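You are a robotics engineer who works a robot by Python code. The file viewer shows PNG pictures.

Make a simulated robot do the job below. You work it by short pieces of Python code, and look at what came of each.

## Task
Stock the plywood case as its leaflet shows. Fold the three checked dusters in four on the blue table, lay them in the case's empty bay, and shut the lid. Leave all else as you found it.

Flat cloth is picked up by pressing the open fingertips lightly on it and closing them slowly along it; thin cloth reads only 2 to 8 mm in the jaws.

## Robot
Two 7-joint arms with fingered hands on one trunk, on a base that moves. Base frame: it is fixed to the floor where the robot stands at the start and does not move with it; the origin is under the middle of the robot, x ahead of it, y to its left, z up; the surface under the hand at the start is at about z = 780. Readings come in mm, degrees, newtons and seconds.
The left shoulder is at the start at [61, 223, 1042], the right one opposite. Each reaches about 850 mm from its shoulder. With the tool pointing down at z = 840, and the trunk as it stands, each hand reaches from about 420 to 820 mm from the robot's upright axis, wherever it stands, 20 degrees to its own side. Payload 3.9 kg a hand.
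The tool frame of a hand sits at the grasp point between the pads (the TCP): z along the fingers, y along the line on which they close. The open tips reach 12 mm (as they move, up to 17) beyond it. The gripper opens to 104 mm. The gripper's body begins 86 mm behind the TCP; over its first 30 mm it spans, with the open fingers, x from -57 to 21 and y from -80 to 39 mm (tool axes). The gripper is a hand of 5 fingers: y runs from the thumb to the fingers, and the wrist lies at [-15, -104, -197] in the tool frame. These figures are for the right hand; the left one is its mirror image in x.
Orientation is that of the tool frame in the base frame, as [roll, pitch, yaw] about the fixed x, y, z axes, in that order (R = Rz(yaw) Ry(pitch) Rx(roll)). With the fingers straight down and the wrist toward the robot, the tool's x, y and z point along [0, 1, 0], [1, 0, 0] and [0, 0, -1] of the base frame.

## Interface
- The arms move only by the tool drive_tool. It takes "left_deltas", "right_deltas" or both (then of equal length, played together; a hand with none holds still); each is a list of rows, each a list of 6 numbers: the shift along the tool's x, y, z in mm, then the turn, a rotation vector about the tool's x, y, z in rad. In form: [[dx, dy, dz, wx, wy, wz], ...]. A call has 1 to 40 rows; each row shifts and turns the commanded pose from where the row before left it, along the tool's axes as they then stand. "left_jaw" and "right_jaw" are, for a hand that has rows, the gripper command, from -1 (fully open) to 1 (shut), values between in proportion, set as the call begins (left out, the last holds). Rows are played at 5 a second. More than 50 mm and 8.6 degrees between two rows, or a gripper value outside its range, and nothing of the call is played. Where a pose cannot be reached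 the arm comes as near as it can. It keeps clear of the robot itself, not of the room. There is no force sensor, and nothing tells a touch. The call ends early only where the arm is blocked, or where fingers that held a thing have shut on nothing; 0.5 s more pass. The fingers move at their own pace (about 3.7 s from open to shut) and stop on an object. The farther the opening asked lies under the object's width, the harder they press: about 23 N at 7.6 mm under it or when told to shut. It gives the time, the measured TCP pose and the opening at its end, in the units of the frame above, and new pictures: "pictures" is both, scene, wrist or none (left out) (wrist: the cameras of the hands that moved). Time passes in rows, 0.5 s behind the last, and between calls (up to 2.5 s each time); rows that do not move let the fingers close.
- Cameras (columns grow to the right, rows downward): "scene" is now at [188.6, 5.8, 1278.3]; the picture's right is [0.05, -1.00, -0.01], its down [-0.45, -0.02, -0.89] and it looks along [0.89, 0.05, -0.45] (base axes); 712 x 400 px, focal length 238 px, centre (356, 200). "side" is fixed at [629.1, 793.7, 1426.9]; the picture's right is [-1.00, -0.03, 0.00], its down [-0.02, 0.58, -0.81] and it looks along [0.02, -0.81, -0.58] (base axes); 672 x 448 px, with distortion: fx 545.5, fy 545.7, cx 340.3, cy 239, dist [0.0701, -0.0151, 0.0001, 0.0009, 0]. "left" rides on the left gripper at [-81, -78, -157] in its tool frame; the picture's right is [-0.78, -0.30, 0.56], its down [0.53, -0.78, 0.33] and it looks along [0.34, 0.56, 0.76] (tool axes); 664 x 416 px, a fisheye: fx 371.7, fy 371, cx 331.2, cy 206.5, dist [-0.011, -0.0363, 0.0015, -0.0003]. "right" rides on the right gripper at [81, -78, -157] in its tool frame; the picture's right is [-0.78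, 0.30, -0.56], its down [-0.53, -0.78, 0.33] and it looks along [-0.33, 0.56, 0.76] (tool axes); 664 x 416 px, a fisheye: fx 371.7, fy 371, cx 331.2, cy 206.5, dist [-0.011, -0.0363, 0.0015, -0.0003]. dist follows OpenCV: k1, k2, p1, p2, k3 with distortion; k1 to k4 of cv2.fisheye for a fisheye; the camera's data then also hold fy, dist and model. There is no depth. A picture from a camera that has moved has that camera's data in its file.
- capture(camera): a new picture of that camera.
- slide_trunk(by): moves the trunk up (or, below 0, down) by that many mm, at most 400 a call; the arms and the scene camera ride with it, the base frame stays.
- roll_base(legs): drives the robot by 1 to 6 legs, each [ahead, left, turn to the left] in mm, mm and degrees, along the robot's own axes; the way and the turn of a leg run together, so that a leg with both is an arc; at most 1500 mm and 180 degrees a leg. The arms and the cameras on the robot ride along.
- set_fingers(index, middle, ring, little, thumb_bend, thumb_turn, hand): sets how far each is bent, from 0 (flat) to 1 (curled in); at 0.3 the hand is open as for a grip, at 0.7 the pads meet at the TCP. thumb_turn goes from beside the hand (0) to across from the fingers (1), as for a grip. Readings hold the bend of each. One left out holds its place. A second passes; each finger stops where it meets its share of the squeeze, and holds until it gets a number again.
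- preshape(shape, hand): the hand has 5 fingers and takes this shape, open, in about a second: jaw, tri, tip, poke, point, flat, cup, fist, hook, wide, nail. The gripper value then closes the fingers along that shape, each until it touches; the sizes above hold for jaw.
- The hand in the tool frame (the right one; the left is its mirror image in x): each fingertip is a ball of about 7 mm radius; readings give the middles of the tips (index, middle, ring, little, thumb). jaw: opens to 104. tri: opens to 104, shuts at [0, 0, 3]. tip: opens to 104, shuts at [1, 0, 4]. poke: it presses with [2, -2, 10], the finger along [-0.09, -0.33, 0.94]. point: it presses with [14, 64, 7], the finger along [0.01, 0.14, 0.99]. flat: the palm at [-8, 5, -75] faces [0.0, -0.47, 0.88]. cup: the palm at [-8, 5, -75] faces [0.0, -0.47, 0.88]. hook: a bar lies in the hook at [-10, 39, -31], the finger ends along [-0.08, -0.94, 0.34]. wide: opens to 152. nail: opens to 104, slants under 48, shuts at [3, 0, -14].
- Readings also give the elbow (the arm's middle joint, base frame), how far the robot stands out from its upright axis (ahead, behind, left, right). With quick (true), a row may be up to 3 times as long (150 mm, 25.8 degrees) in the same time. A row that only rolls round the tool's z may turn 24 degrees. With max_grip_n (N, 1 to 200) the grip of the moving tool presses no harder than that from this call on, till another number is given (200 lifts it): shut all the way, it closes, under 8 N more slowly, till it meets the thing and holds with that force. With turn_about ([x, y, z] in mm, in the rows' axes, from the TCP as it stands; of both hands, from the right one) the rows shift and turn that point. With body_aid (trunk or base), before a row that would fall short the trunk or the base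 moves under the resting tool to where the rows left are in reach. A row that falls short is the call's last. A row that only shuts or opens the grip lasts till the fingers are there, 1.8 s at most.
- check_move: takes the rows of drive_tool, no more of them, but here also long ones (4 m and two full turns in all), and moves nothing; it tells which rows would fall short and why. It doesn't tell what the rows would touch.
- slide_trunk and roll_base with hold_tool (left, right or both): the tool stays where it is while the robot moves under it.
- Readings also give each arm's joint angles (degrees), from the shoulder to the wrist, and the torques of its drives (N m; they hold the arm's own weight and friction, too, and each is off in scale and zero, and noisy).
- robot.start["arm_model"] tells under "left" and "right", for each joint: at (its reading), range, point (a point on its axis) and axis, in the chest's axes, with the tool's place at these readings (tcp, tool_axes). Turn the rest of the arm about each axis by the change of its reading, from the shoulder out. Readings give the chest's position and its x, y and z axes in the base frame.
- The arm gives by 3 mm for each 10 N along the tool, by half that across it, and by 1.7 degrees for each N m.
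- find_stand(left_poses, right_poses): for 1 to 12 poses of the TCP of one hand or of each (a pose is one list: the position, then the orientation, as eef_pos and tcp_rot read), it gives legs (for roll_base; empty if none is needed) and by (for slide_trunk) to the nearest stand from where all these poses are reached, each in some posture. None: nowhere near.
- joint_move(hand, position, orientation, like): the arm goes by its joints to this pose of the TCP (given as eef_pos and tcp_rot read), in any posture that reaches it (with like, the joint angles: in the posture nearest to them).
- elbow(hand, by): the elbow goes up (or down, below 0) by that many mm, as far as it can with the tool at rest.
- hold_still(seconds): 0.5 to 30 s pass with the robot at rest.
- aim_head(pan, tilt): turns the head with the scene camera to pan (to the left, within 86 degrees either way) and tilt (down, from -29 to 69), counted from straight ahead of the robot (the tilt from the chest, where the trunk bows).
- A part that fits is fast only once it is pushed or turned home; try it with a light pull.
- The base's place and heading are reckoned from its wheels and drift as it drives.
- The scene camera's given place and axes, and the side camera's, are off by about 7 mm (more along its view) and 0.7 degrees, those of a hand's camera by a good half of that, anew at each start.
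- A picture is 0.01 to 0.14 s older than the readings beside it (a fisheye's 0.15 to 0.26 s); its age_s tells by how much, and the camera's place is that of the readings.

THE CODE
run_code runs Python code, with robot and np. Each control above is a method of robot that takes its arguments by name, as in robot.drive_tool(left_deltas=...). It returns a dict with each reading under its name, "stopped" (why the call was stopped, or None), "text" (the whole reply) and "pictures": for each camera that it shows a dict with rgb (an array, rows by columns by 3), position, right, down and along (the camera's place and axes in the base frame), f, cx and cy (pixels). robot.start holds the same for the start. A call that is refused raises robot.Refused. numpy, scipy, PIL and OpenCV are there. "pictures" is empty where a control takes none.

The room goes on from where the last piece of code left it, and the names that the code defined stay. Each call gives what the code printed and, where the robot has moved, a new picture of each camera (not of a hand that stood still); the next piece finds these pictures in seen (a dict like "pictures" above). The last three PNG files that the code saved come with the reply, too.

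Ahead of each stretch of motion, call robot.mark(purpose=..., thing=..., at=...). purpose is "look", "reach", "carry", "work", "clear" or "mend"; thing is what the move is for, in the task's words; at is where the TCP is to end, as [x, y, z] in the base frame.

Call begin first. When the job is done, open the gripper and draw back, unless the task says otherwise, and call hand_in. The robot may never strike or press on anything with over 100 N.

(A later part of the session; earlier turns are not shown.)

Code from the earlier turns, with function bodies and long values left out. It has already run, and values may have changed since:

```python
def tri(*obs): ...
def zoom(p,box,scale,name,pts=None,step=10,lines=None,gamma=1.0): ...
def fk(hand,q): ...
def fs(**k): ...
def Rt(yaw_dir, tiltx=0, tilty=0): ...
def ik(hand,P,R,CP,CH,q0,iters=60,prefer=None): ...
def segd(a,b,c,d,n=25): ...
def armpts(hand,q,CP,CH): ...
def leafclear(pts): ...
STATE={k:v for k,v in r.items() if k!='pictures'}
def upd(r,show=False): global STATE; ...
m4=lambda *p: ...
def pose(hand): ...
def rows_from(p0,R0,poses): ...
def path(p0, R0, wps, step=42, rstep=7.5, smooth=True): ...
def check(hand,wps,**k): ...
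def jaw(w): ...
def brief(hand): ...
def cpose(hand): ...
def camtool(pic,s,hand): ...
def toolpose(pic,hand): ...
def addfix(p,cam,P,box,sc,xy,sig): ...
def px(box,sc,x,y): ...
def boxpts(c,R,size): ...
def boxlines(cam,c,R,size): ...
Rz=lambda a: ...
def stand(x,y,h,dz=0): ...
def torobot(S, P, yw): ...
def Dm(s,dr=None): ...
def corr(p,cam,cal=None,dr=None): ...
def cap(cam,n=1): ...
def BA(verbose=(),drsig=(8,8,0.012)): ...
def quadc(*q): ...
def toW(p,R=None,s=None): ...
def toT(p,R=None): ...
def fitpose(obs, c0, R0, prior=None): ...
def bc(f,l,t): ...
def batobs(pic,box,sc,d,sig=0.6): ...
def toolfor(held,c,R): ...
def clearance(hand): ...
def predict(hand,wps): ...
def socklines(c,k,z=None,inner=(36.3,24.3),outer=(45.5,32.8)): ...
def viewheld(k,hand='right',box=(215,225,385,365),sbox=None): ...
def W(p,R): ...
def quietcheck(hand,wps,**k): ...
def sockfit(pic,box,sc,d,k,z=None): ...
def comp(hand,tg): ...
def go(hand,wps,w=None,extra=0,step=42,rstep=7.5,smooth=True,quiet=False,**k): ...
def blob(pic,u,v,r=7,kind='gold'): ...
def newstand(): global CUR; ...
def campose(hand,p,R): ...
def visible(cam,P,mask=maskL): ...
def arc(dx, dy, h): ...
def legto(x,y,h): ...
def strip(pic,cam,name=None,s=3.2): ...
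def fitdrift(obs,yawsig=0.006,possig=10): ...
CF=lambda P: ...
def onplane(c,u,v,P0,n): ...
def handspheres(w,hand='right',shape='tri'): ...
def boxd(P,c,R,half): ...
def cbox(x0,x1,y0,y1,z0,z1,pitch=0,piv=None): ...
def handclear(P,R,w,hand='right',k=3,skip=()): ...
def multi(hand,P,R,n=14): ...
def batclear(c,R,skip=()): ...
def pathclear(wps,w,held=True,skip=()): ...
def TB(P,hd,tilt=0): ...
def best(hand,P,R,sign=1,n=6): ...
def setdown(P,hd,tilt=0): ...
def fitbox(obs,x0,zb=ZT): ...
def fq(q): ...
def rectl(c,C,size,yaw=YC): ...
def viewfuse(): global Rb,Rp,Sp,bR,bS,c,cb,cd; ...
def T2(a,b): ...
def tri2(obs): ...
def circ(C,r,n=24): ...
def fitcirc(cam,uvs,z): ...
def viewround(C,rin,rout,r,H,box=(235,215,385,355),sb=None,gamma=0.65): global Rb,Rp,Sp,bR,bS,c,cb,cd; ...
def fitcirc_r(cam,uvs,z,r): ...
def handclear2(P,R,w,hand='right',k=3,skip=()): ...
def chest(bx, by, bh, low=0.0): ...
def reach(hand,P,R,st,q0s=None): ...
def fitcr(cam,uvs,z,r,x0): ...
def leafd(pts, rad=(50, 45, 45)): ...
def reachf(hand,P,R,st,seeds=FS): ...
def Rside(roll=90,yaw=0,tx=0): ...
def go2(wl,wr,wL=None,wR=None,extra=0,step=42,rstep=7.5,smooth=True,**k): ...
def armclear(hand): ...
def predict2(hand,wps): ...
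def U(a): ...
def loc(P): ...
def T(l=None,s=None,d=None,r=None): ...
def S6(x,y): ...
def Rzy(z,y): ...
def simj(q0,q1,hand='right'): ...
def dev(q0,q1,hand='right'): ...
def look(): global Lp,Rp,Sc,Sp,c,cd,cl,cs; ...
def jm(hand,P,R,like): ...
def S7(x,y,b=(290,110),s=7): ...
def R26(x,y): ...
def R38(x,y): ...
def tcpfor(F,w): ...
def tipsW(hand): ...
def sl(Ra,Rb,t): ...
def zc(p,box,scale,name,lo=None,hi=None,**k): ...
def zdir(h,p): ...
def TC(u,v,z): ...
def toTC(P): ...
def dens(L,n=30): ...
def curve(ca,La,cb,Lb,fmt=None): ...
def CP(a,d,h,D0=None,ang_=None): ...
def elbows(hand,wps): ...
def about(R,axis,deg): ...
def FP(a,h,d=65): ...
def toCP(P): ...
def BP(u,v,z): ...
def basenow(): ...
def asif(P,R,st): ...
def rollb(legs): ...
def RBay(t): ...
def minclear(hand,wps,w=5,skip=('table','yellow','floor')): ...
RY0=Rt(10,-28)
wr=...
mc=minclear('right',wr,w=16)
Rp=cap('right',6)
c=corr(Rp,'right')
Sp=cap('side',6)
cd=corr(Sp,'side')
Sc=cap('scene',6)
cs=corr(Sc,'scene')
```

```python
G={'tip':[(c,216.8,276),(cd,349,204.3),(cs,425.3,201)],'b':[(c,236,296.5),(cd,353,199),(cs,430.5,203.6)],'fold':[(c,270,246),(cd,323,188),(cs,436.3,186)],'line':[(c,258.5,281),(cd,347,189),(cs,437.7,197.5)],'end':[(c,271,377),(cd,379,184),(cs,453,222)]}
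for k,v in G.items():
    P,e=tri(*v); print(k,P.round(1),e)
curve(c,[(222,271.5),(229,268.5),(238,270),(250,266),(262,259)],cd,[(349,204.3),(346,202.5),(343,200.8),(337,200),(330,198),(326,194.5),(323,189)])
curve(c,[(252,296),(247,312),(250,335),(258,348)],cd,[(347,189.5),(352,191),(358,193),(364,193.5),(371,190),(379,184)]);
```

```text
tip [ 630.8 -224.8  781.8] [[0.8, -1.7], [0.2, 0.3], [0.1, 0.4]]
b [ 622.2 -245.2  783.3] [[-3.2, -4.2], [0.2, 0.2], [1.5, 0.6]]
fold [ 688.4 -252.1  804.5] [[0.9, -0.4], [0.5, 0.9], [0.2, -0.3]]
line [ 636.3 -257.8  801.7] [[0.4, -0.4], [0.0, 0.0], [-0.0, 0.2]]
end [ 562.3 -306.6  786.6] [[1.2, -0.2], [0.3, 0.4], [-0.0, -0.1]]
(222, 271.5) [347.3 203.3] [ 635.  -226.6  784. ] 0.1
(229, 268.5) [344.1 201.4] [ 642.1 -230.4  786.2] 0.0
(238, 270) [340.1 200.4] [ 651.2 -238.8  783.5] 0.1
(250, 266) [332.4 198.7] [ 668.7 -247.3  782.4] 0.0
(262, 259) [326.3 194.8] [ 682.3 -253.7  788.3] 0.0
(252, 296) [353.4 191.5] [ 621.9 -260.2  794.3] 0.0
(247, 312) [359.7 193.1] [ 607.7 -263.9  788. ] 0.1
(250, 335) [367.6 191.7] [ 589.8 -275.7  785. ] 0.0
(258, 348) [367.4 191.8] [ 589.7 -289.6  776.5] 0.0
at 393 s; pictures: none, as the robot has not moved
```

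```python
RY=Rt(0,-4)
wr=[W((615,-238,860),Rt(3,-12)),W((637,-237,815),RY),W((637,-237,791.5),RY)+(10,)]
print(quietcheck('right',wr,step=32)); predict2('right',wr)
robot.mark(purpose="reach",thing="corner of the yellow duster",at=list(wr[-1][0].round()))
r=go('right',wr,w=36,extra=3,step=32)
look()
print(STATE['right_fingertips'],tipsW('right').round(1))
zc(Rp,(220,180,460,400),4.4,'b.png',step=20)
zc(Sp,(300,140,400,220),10,'a.png',step=10)
```

```text
every row is in reach
right ok True arm-leaf 228 margin 31 hand ('right', 82.2) q [ 69.  35. -75.  78.  33. -65.  66.]
right t 394.8 W [ 636.9 -236.6  794.2] [175.9, -0.1, 87.4] w 35.8 rows 11 err [-0.1  0.4  2.7] [-0.1  0.1 -0.1] q [ 68  36 -73  79  32 -65  65]
[[9.0, 24.6, 4.2], [-7.5, 25.0, 4.1], [-25.6, -6.9, -54.8], [-35.9, -7.8, -61.9], [-1.1, -24.9, 3.2]] [[ 661.7 -227.6  791.8]
 [ 662.1 -244.1  791.9]
 [ 626.1 -262.3  848.3]
 [ 624.7 -272.7  855.3]
 [ 612.3 -237.8  789.2]]
at 395 s; pictures: scene, right, side, b.png, a.png
```

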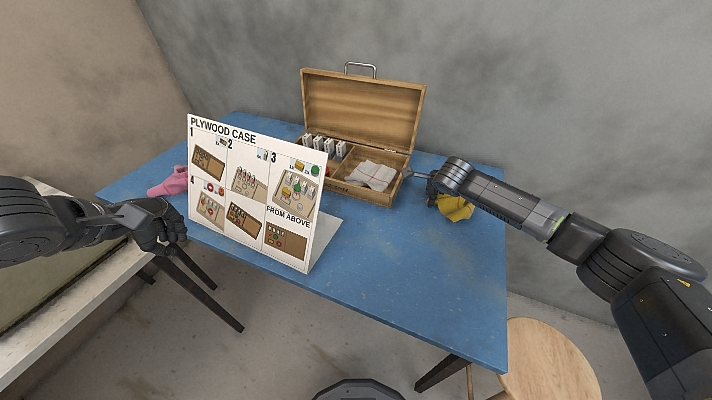

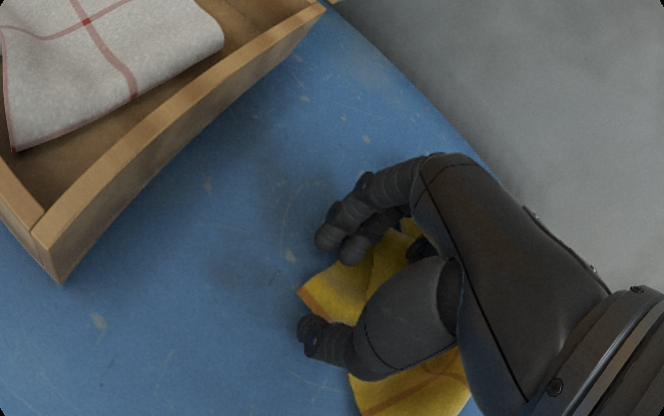

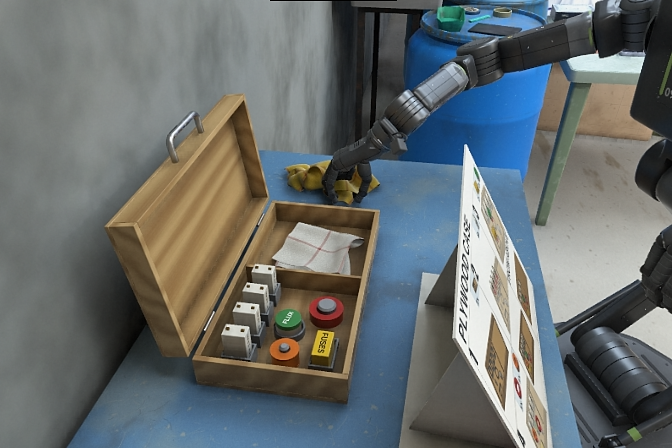

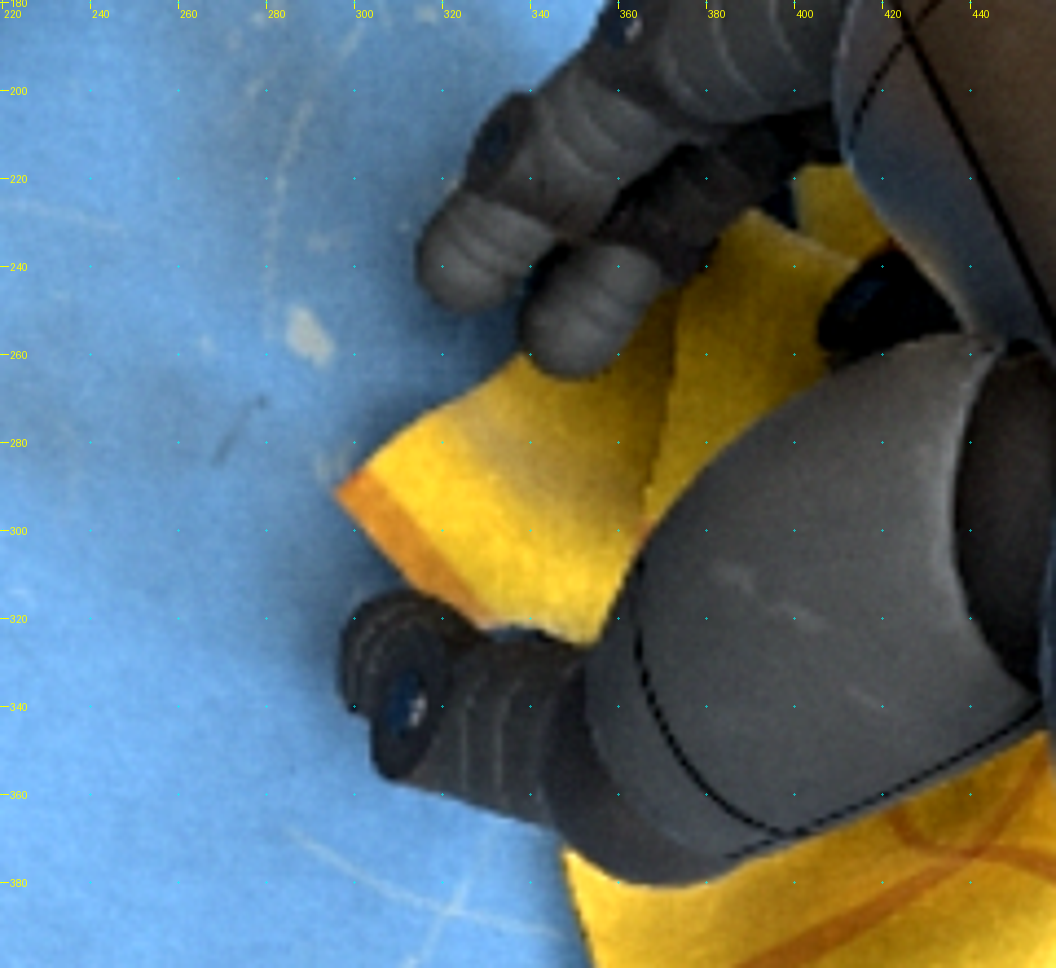

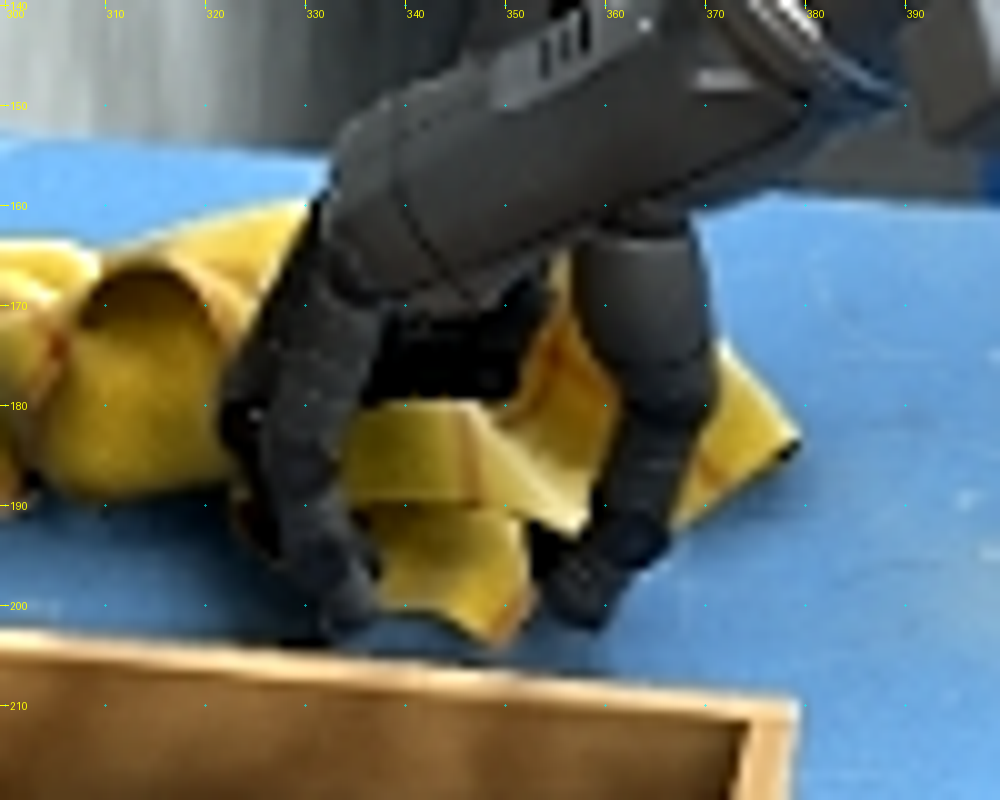

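```python
RY=Rt(0,-0.7)
r=go('right',[W((637,-238,791.3),RY)],extra=0)
r=upd(robot.drive_tool(right_deltas=[[0.]*6]*4,right_jaw=1.0,max_grip_n=18))
look()
print(STATE['right_fingertips'],tipsW('right').round(1),STATE['clock'])
zc(Rp,(220,180,460,400),4.4,'b.png',step=20)
zc(Sp,(300,140,400,220),10,'a.png',step=10)
```

```text
right t 395.5 W [ 637.6 -237.5  792.9] [179.2, -0.3, 87.4] w 35.2 rows 1 err [0.7 0.5 1.6] [-0.1  0.3 -0.1] q [ 69  35 -72  76  37 -66  62]
[[10.8, 0.0, 3.4], [-8.2, -4.0, 2.4], [-24.6, -5.9, -64.4], [-36.5, -5.7, -69.8], [2.0, 0.1, 2.2]] [[ 637.4 -227.   788.1]
 [ 633.4 -246.   789. ]
 [ 630.5 -262.6  855.7]
 [ 630.6 -274.6  861.1]
 [ 637.5 -235.8  789.3]] 398.7
at 399 s; pictures: scene, right, side, b.png, a.png
```

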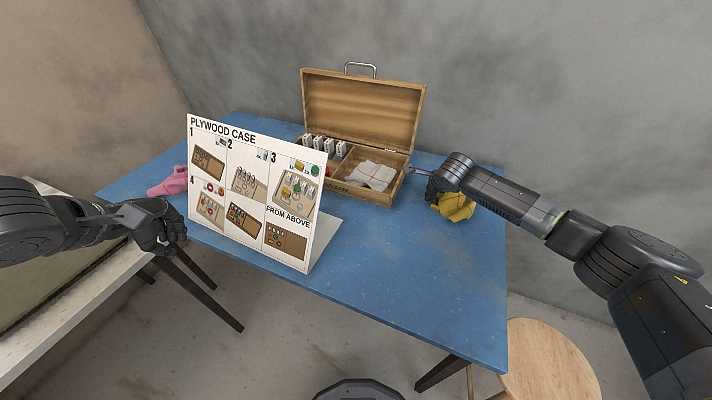

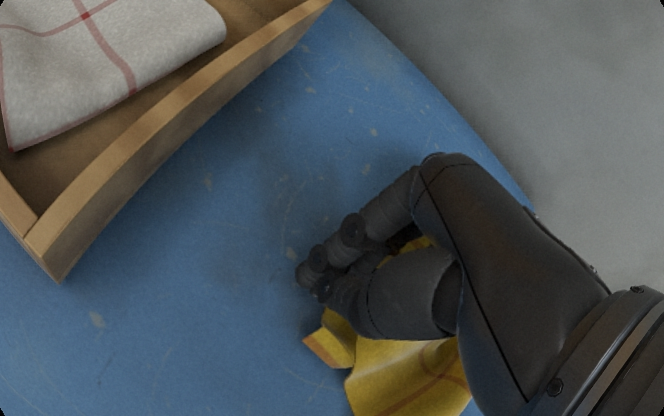

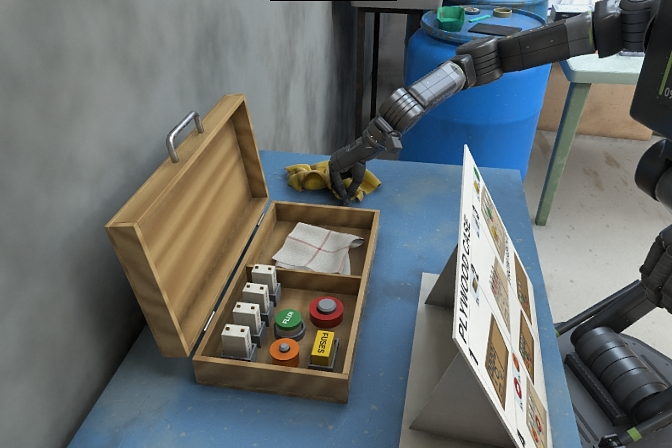

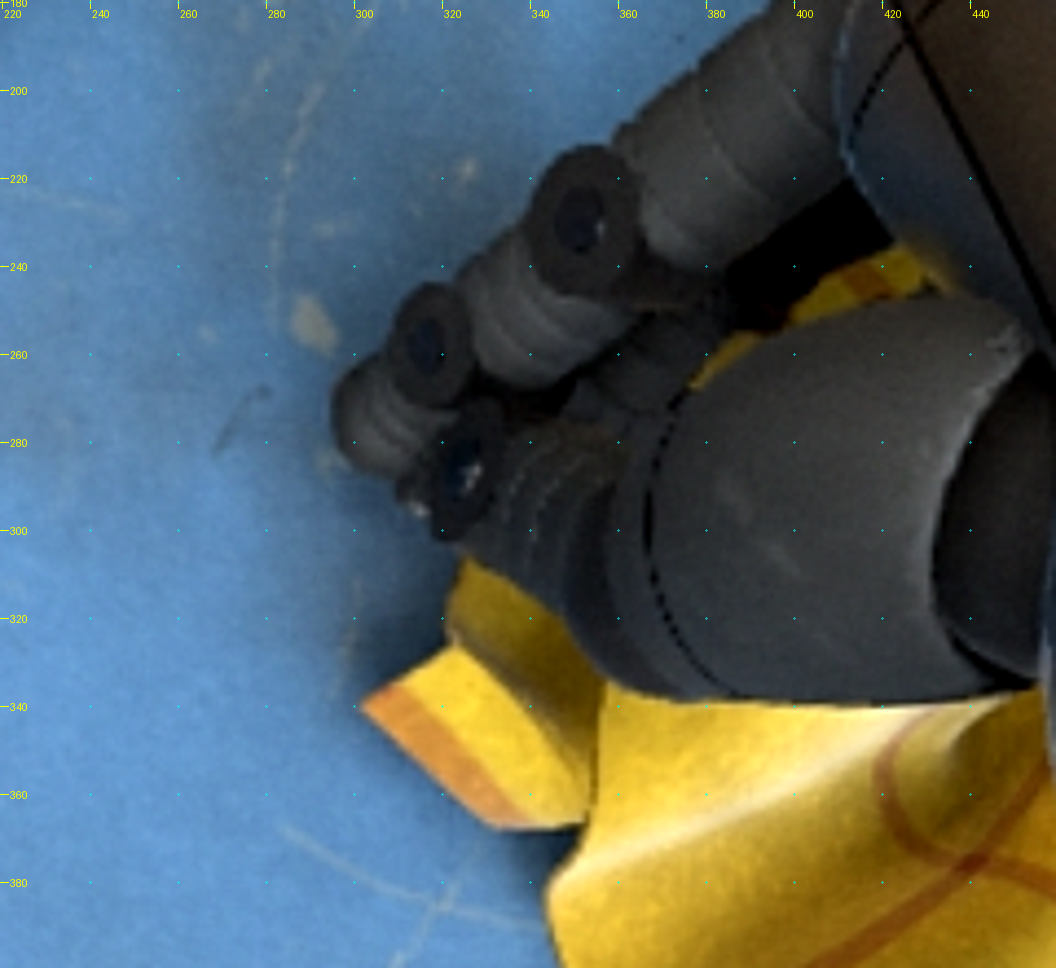

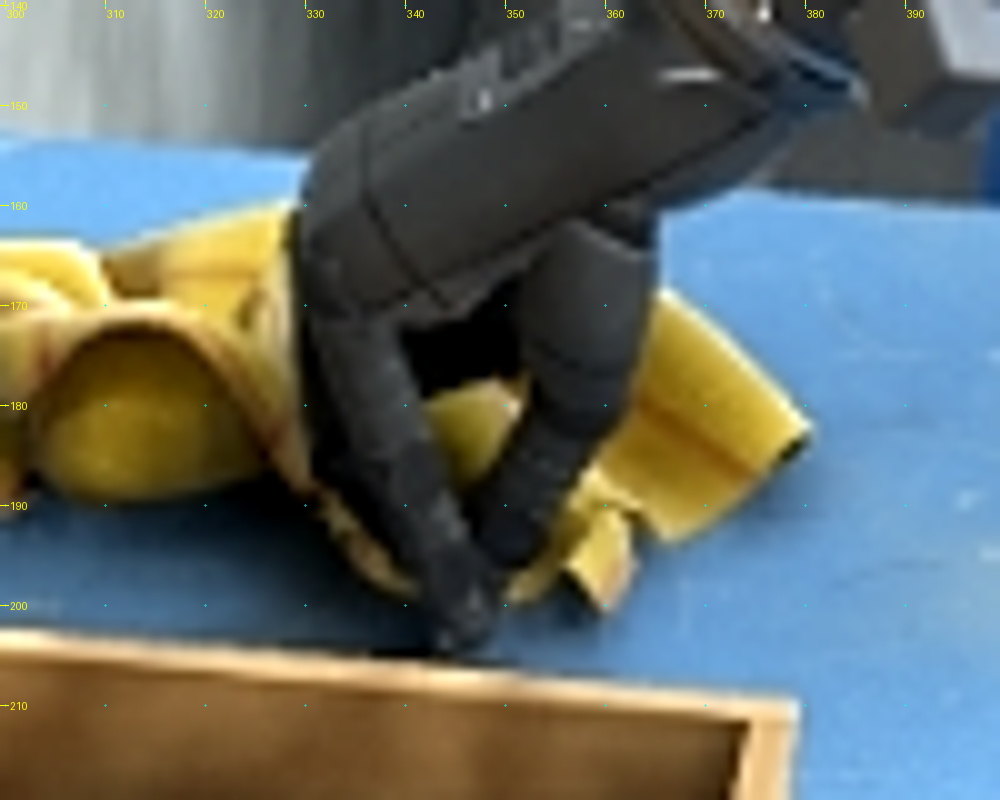

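```python
Rp=cap('right',6); c=corr(Rp,'right'); Sp=cap('side',6); cd=corr(Sp,'side'); Sc=cap('scene',6); cs=corr(Sc,'scene')
zoom(Sp,(340,178,385,208),22,'a.png',step=5)
zoom(Sc,(420,185,480,230),17,'c.png',step=5)
G={'tip':[(c,301.5,340),(cd,360.3,201)],'peak':[(c,322.5,325),(cd,355.8,195)],'b':[(c,332,367.5),(cd,363,195)],'valley':[(c,324,307),(cd,351.5,199.5)],'peak2':[(c,352,365),(cd,359.5,190)]}
for k,v in G.items():
    P,e=tri(*v); print(k,P.round(1),e)
```

```text
tip [ 606.2 -238.7  782.9] [[0.2, -0.2], [0.1, 0.0]]
peak [ 615.5 -240.7  796.1] [[1.9, -1.8], [0.5, 0.3]]
b [ 599.5 -260.5  784.9] [[1.0, -1.1], [0.3, 0.2]]
valley [ 626.8 -243.3  784.4] [[-1.6, 1.4], [-0.4, -0.3]]
peak2 [ 605.8 -269.1  791.3] [[3.8, -3.8], [1.1, 0.7]]
at 403 s; pictures: a.png, c.png
```

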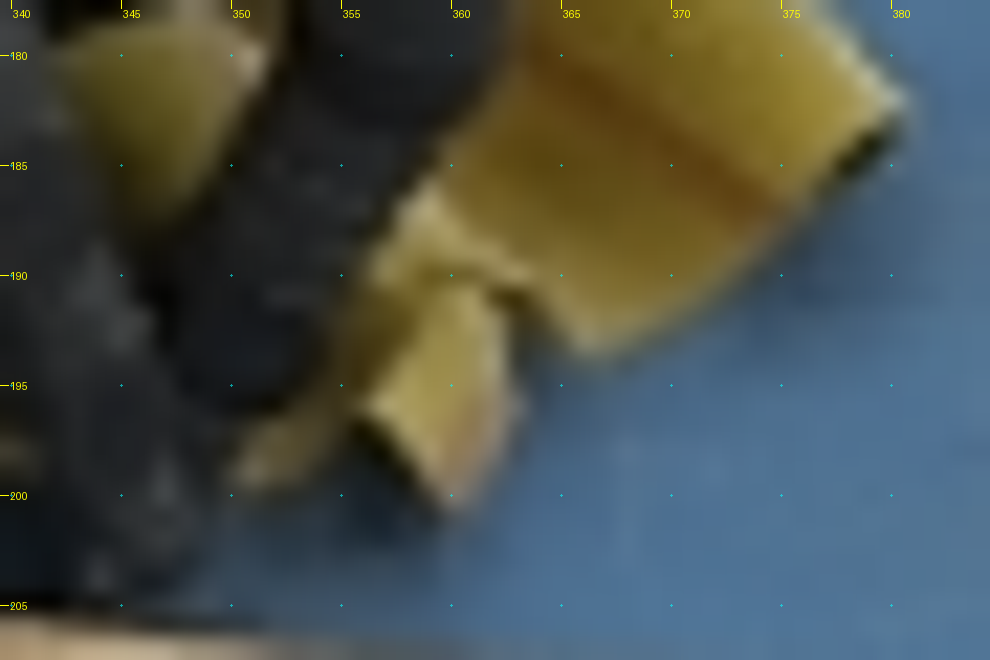

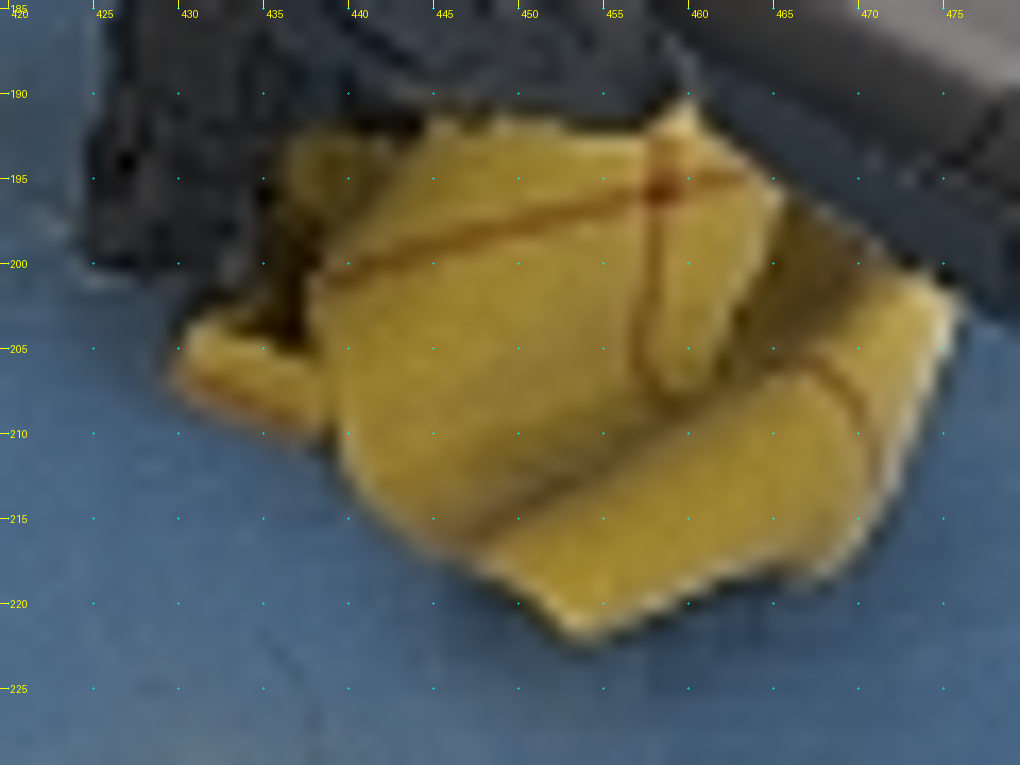

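```python
RY=Rt(6,-1)
robot.mark(purpose="mend",thing="corner of the yellow duster: pinch again",at=list(toT(np.array([613,-251,792.]),RY)[0].round()))
wr=[W((636,-237,812),RY),W((615,-242,817),RY),W((614,-244,797),RY)+(11,),W((613,-251,792.5),RY)+(6,)]
r=go('right',wr,w=27,extra=2,step=13,smooth=False)
look()
print(STATE['right_fingertips'],tipsW('right').round(1))
zc(Rp,(220,180,460,400),4.4,'b.png',step=20)
zoom(Sp,(325,165,395,210),14,'a.png',step=5)
```

```text
right t 404.4 W [ 613.2 -250.5  792.6] [179.1, -0.1, 93.3] w 28.6 rows 9 err [0.2 0.5 0.1] [0.1 0.1 0. ] q [ 67  41 -74  84  38 -64  59]
[[8.1, 20.5, 3.8], [-9.0, 21.3, 4.0], [-25.4, -7.1, -56.0], [-35.1, -7.9, -62.2], [-0.1, -21.2, 2.7]] [[ 632.8 -240.3  789.1]
 [ 635.4 -257.2  788.9]
 [ 607.9 -276.6  848.4]
 [ 608.1 -286.4  854.6]
 [ 592.2 -252.7  789.6]]
at 404 s; pictures: scene, right, side, b.png, a.png
```

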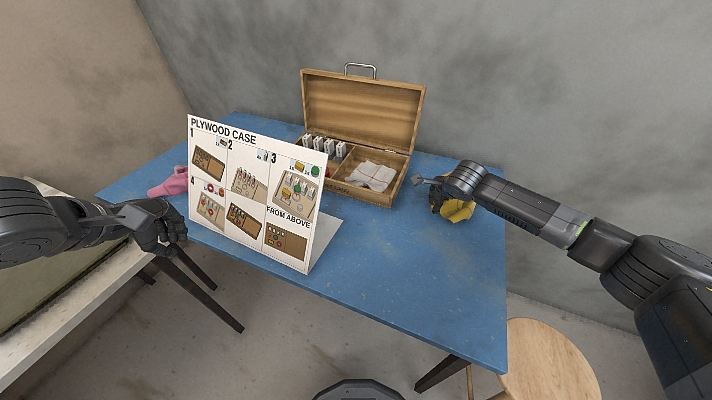

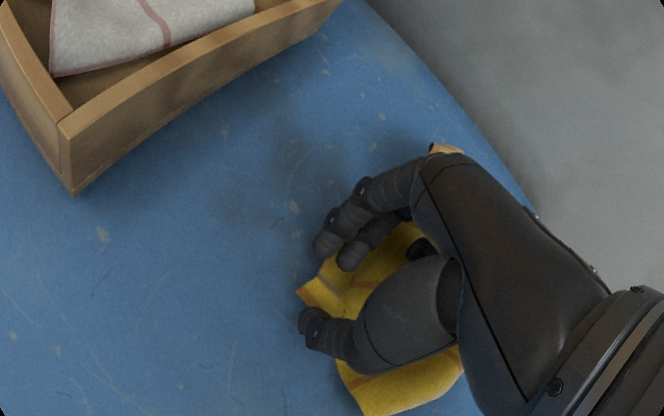

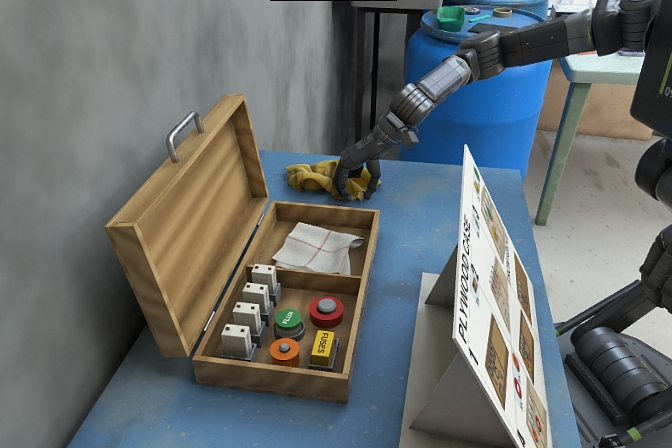

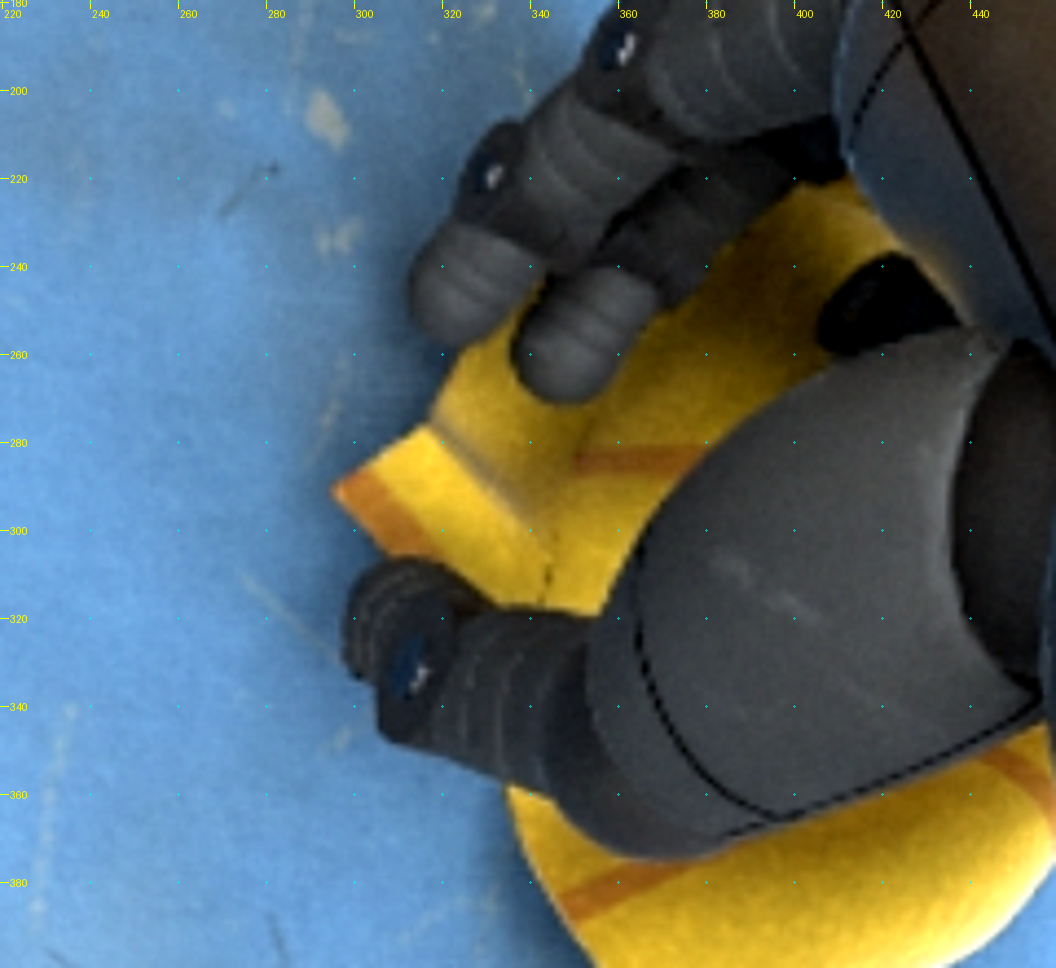

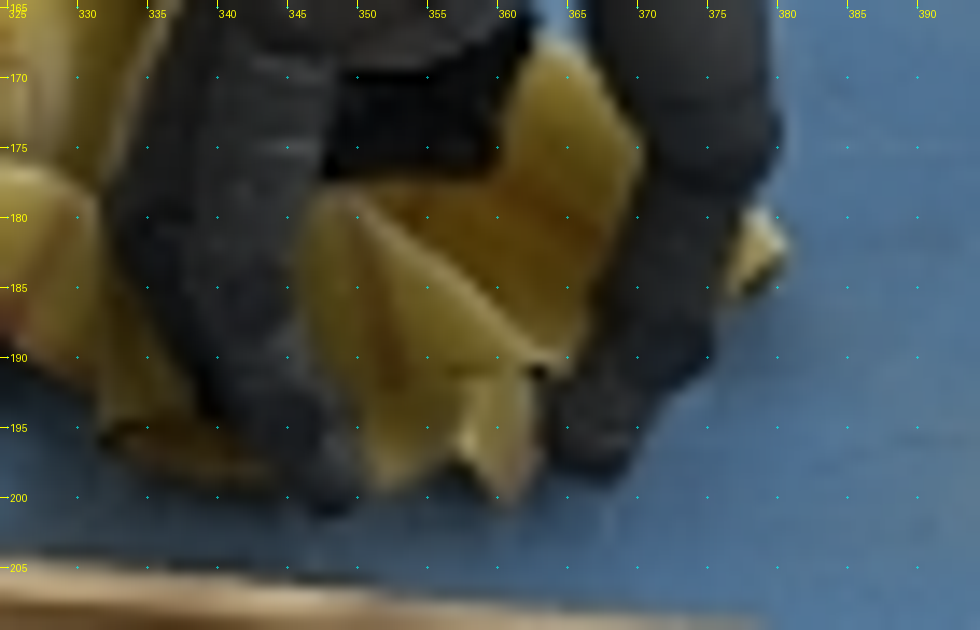

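```python
r=go('right',[W((613,-249.5,792.3),RY)],w=0,extra=7,max_grip_n=7)
look()
print(STATE['right_fingertips'],tipsW('right').round(1))
zc(Rp,(220,180,460,400),4.4,'b.png',step=20)
zoom(Sp,(325,165,395,210),14,'a.png',step=5)
```

```text
right t 406.5 W [ 613.9 -249.7  793.7] [179.0, 0.0, 93.3] w 0.0 rows 8 err [ 0.9 -0.3  1.4] [ 0. -0.  0.] q [ 68  40 -74  84  38 -64  59]
[[9.1, -0.7, 3.4], [-8.8, 4.0, 4.7], [-25.7, -6.9, -59.4], [-36.0, -8.7, -64.4], [-0.4, -8.2, 5.0]] [[ 612.3 -240.7  790.3]
 [ 618.9 -258.   789.1]
 [ 608.7 -276.1  853. ]
 [ 607.9 -286.5  857.9]
 [ 605.9 -251.   788.6]]
at 407 s; pictures: scene, right, side, b.png, a.png
```

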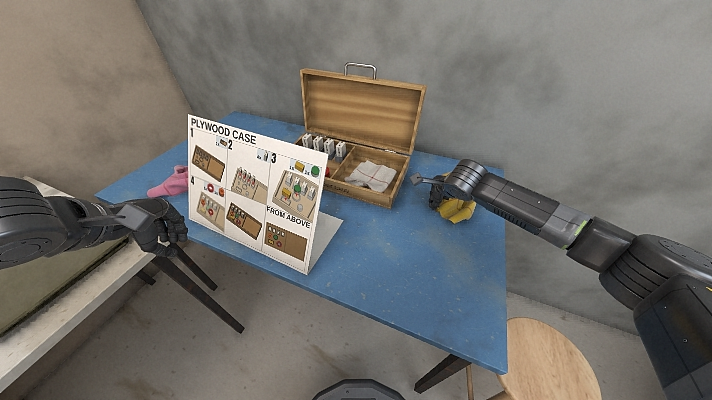

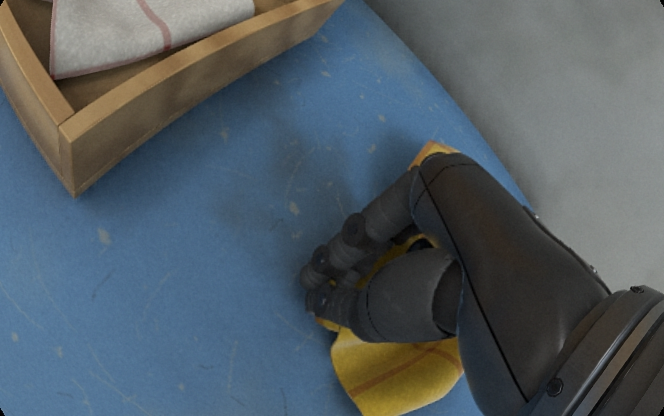

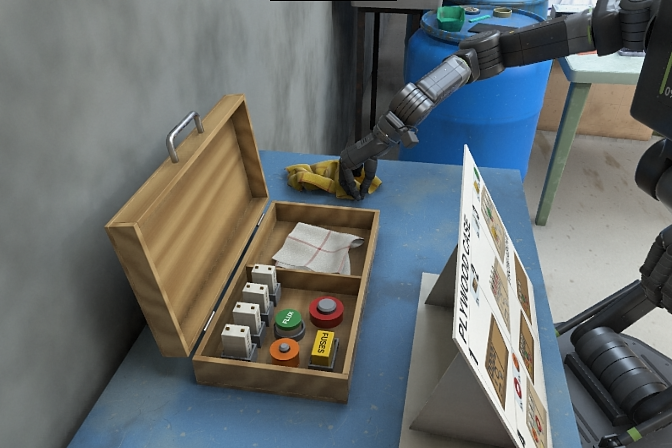

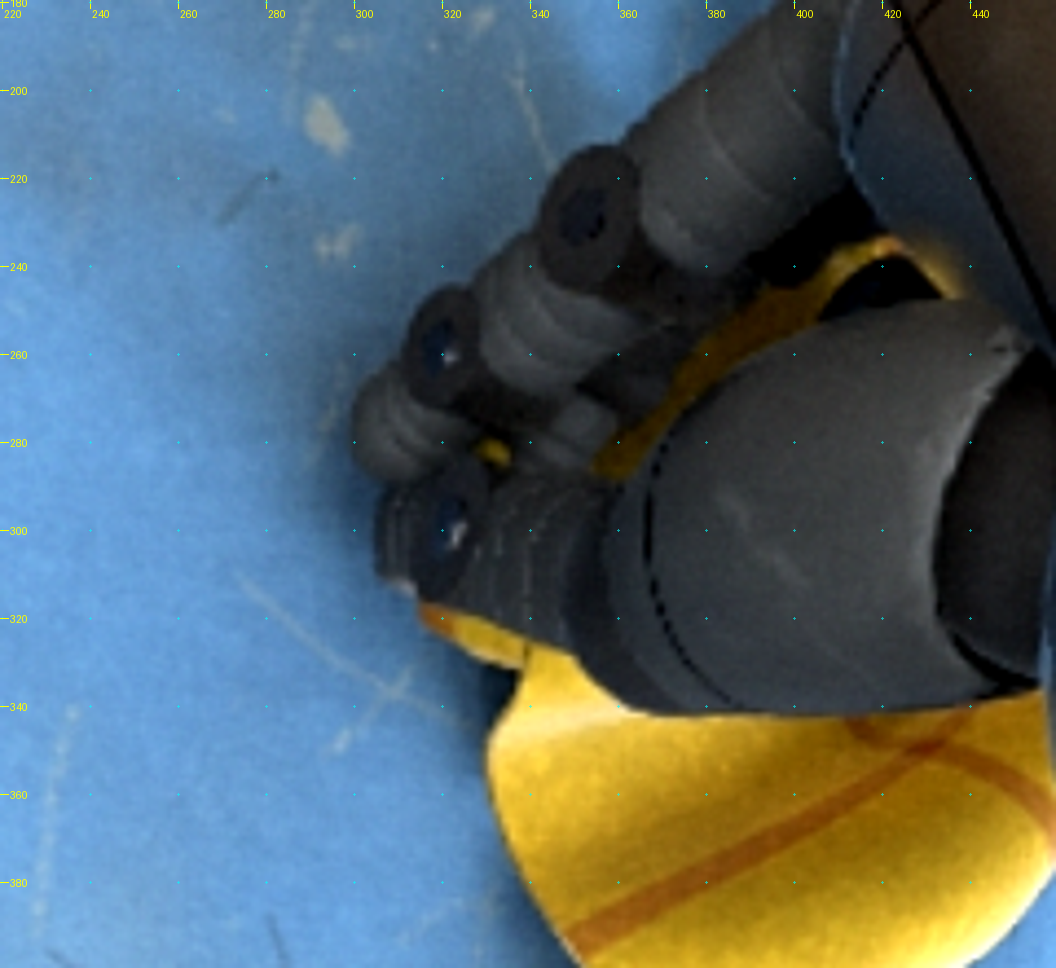

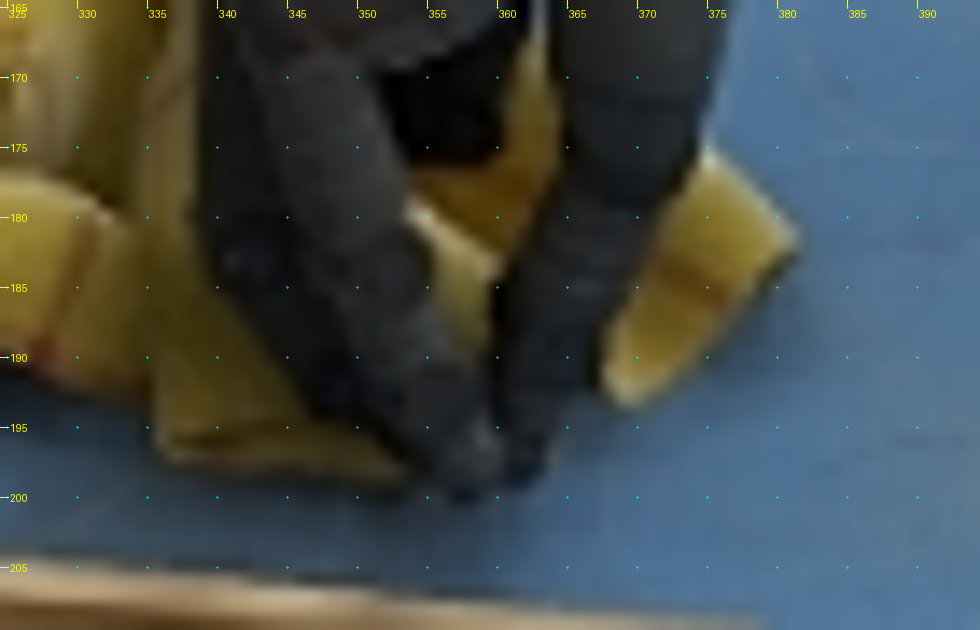

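```python
robot.mark(purpose="carry",thing="yellow duster by its corner",at=list(toT(np.array([560,-270,1130.]),RY)[0].round()))
r=go('right',[W((612,-249,798),RY)+(3,),W((606,-246,850),RY)],w=0,extra=2,step=14,max_grip_n=13)
look()
print(STATE['right_fingertips'],tipsW('right').round(1))
zc(Rp,(220,180,460,400),4.4,'b.png',step=20)
zoom(Sp,(300,140,400,210),10,'a.png',step=10)
```

```text
right t 408.3 W [ 605.8 -246.1  850.1] [179.1, -0.1, 93.3] w 0.0 rows 8 err [-0.2 -0.1  0.1] [0.1 0.1 0. ] q [ 73  42 -72  90  42 -71  58]
[[7.9, -2.1, 3.2], [-6.7, 3.0, 4.9], [-24.4, -5.4, -66.9], [-37.4, -4.5, -70.6], [-0.4, -8.2, 5.0]] [[ 602.9 -238.4  846.9]
 [ 609.6 -252.4  845.2]
 [ 601.9 -271.1  916.9]
 [ 604.1 -284.   920.6]
 [ 597.8 -247.3  845. ]]
at 408 s; pictures: scene, right, side, b.png, a.png
```

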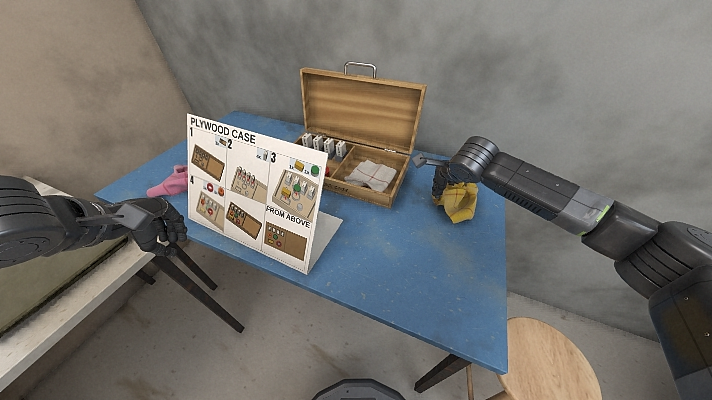

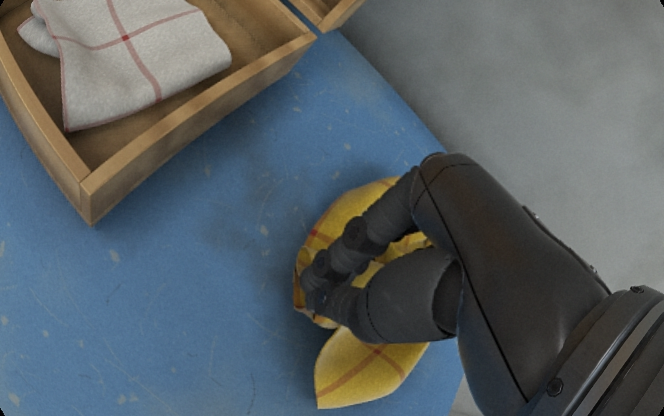

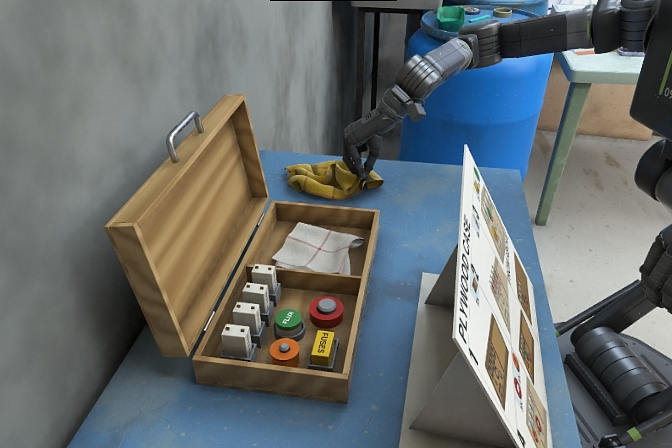

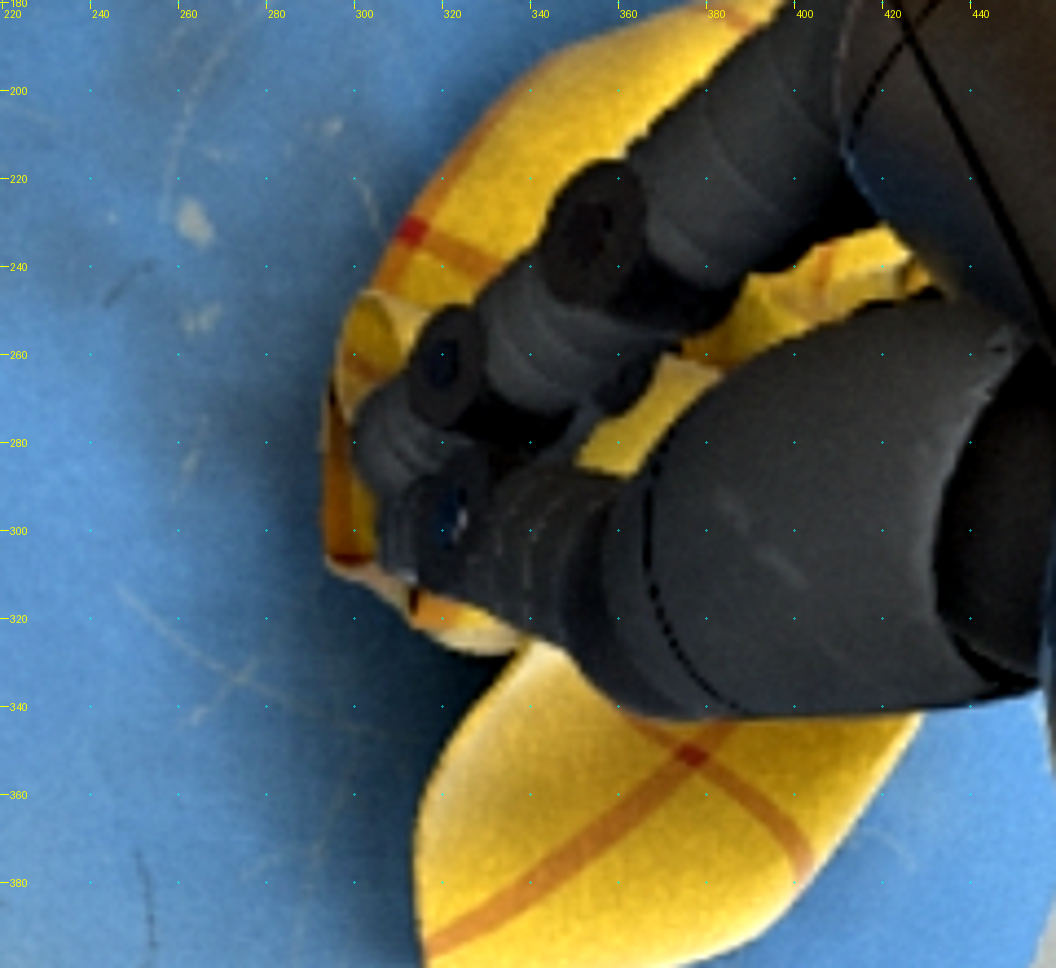

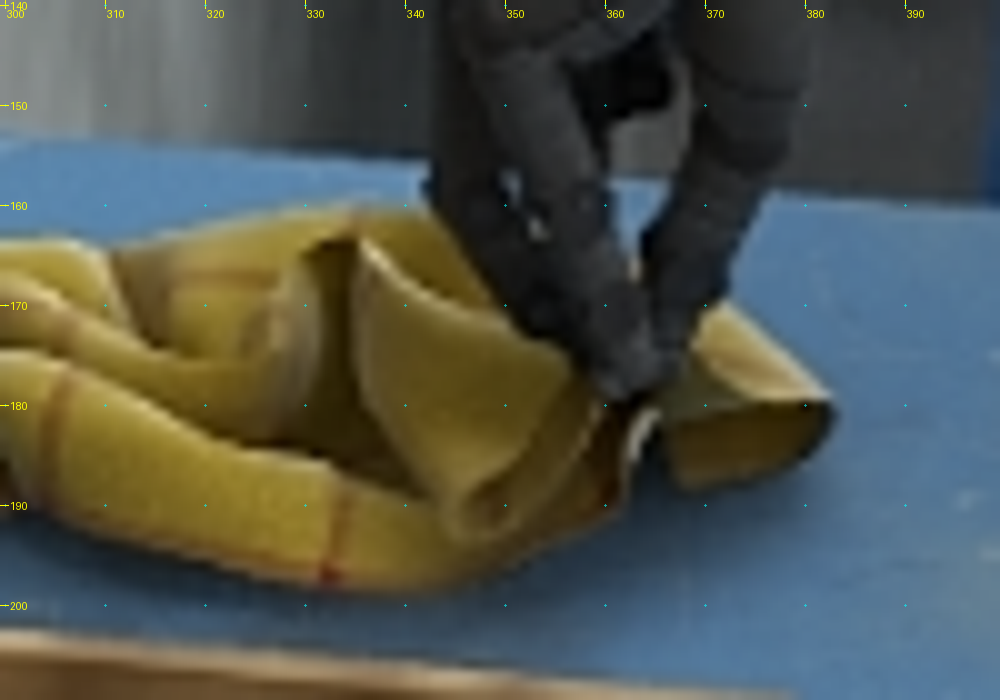

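```python
RH=Rt(30,-30)
wr=[W((600,-250,950),Rt(12,-12)),W((565,-215,1090),Rt(24,-24)),W((535,-180,1178),RH)]
print(quietcheck('right',wr)); predict2('right',wr)
r=go('right',wr,extra=3,step=28)
look()
print(STATE['right_fingertips'])
zc(Sc,(340,50,500,260),5,'b.png',step=20)
zc(Sp,(340,0,480,240),4.4,'a.png',step=20)
```

```text
every row is in reach
right ok True arm-leaf 249 margin 32 hand ('right', 110.2) q [ 96.  47. -59. 112.  53. -74.  47.]
right t 411.6 W [ 534.5 -180.8 1177.9] [149.9, -0.3, 117.3] w 0.0 rows 16 err [-0.6 -0.7 -0.1] [-0.1  0.2  0.2] q [ 96  47 -58 112  53 -74  48]
[[7.9, -2.1, 3.2], [-6.7, 3.0, 4.9], [-24.4, -5.4, -66.9], [-37.4, -4.5, -70.6], [-0.4, -8.2, 5.0]]
at 412 s; pictures: scene, right, side, b.png, a.png
```

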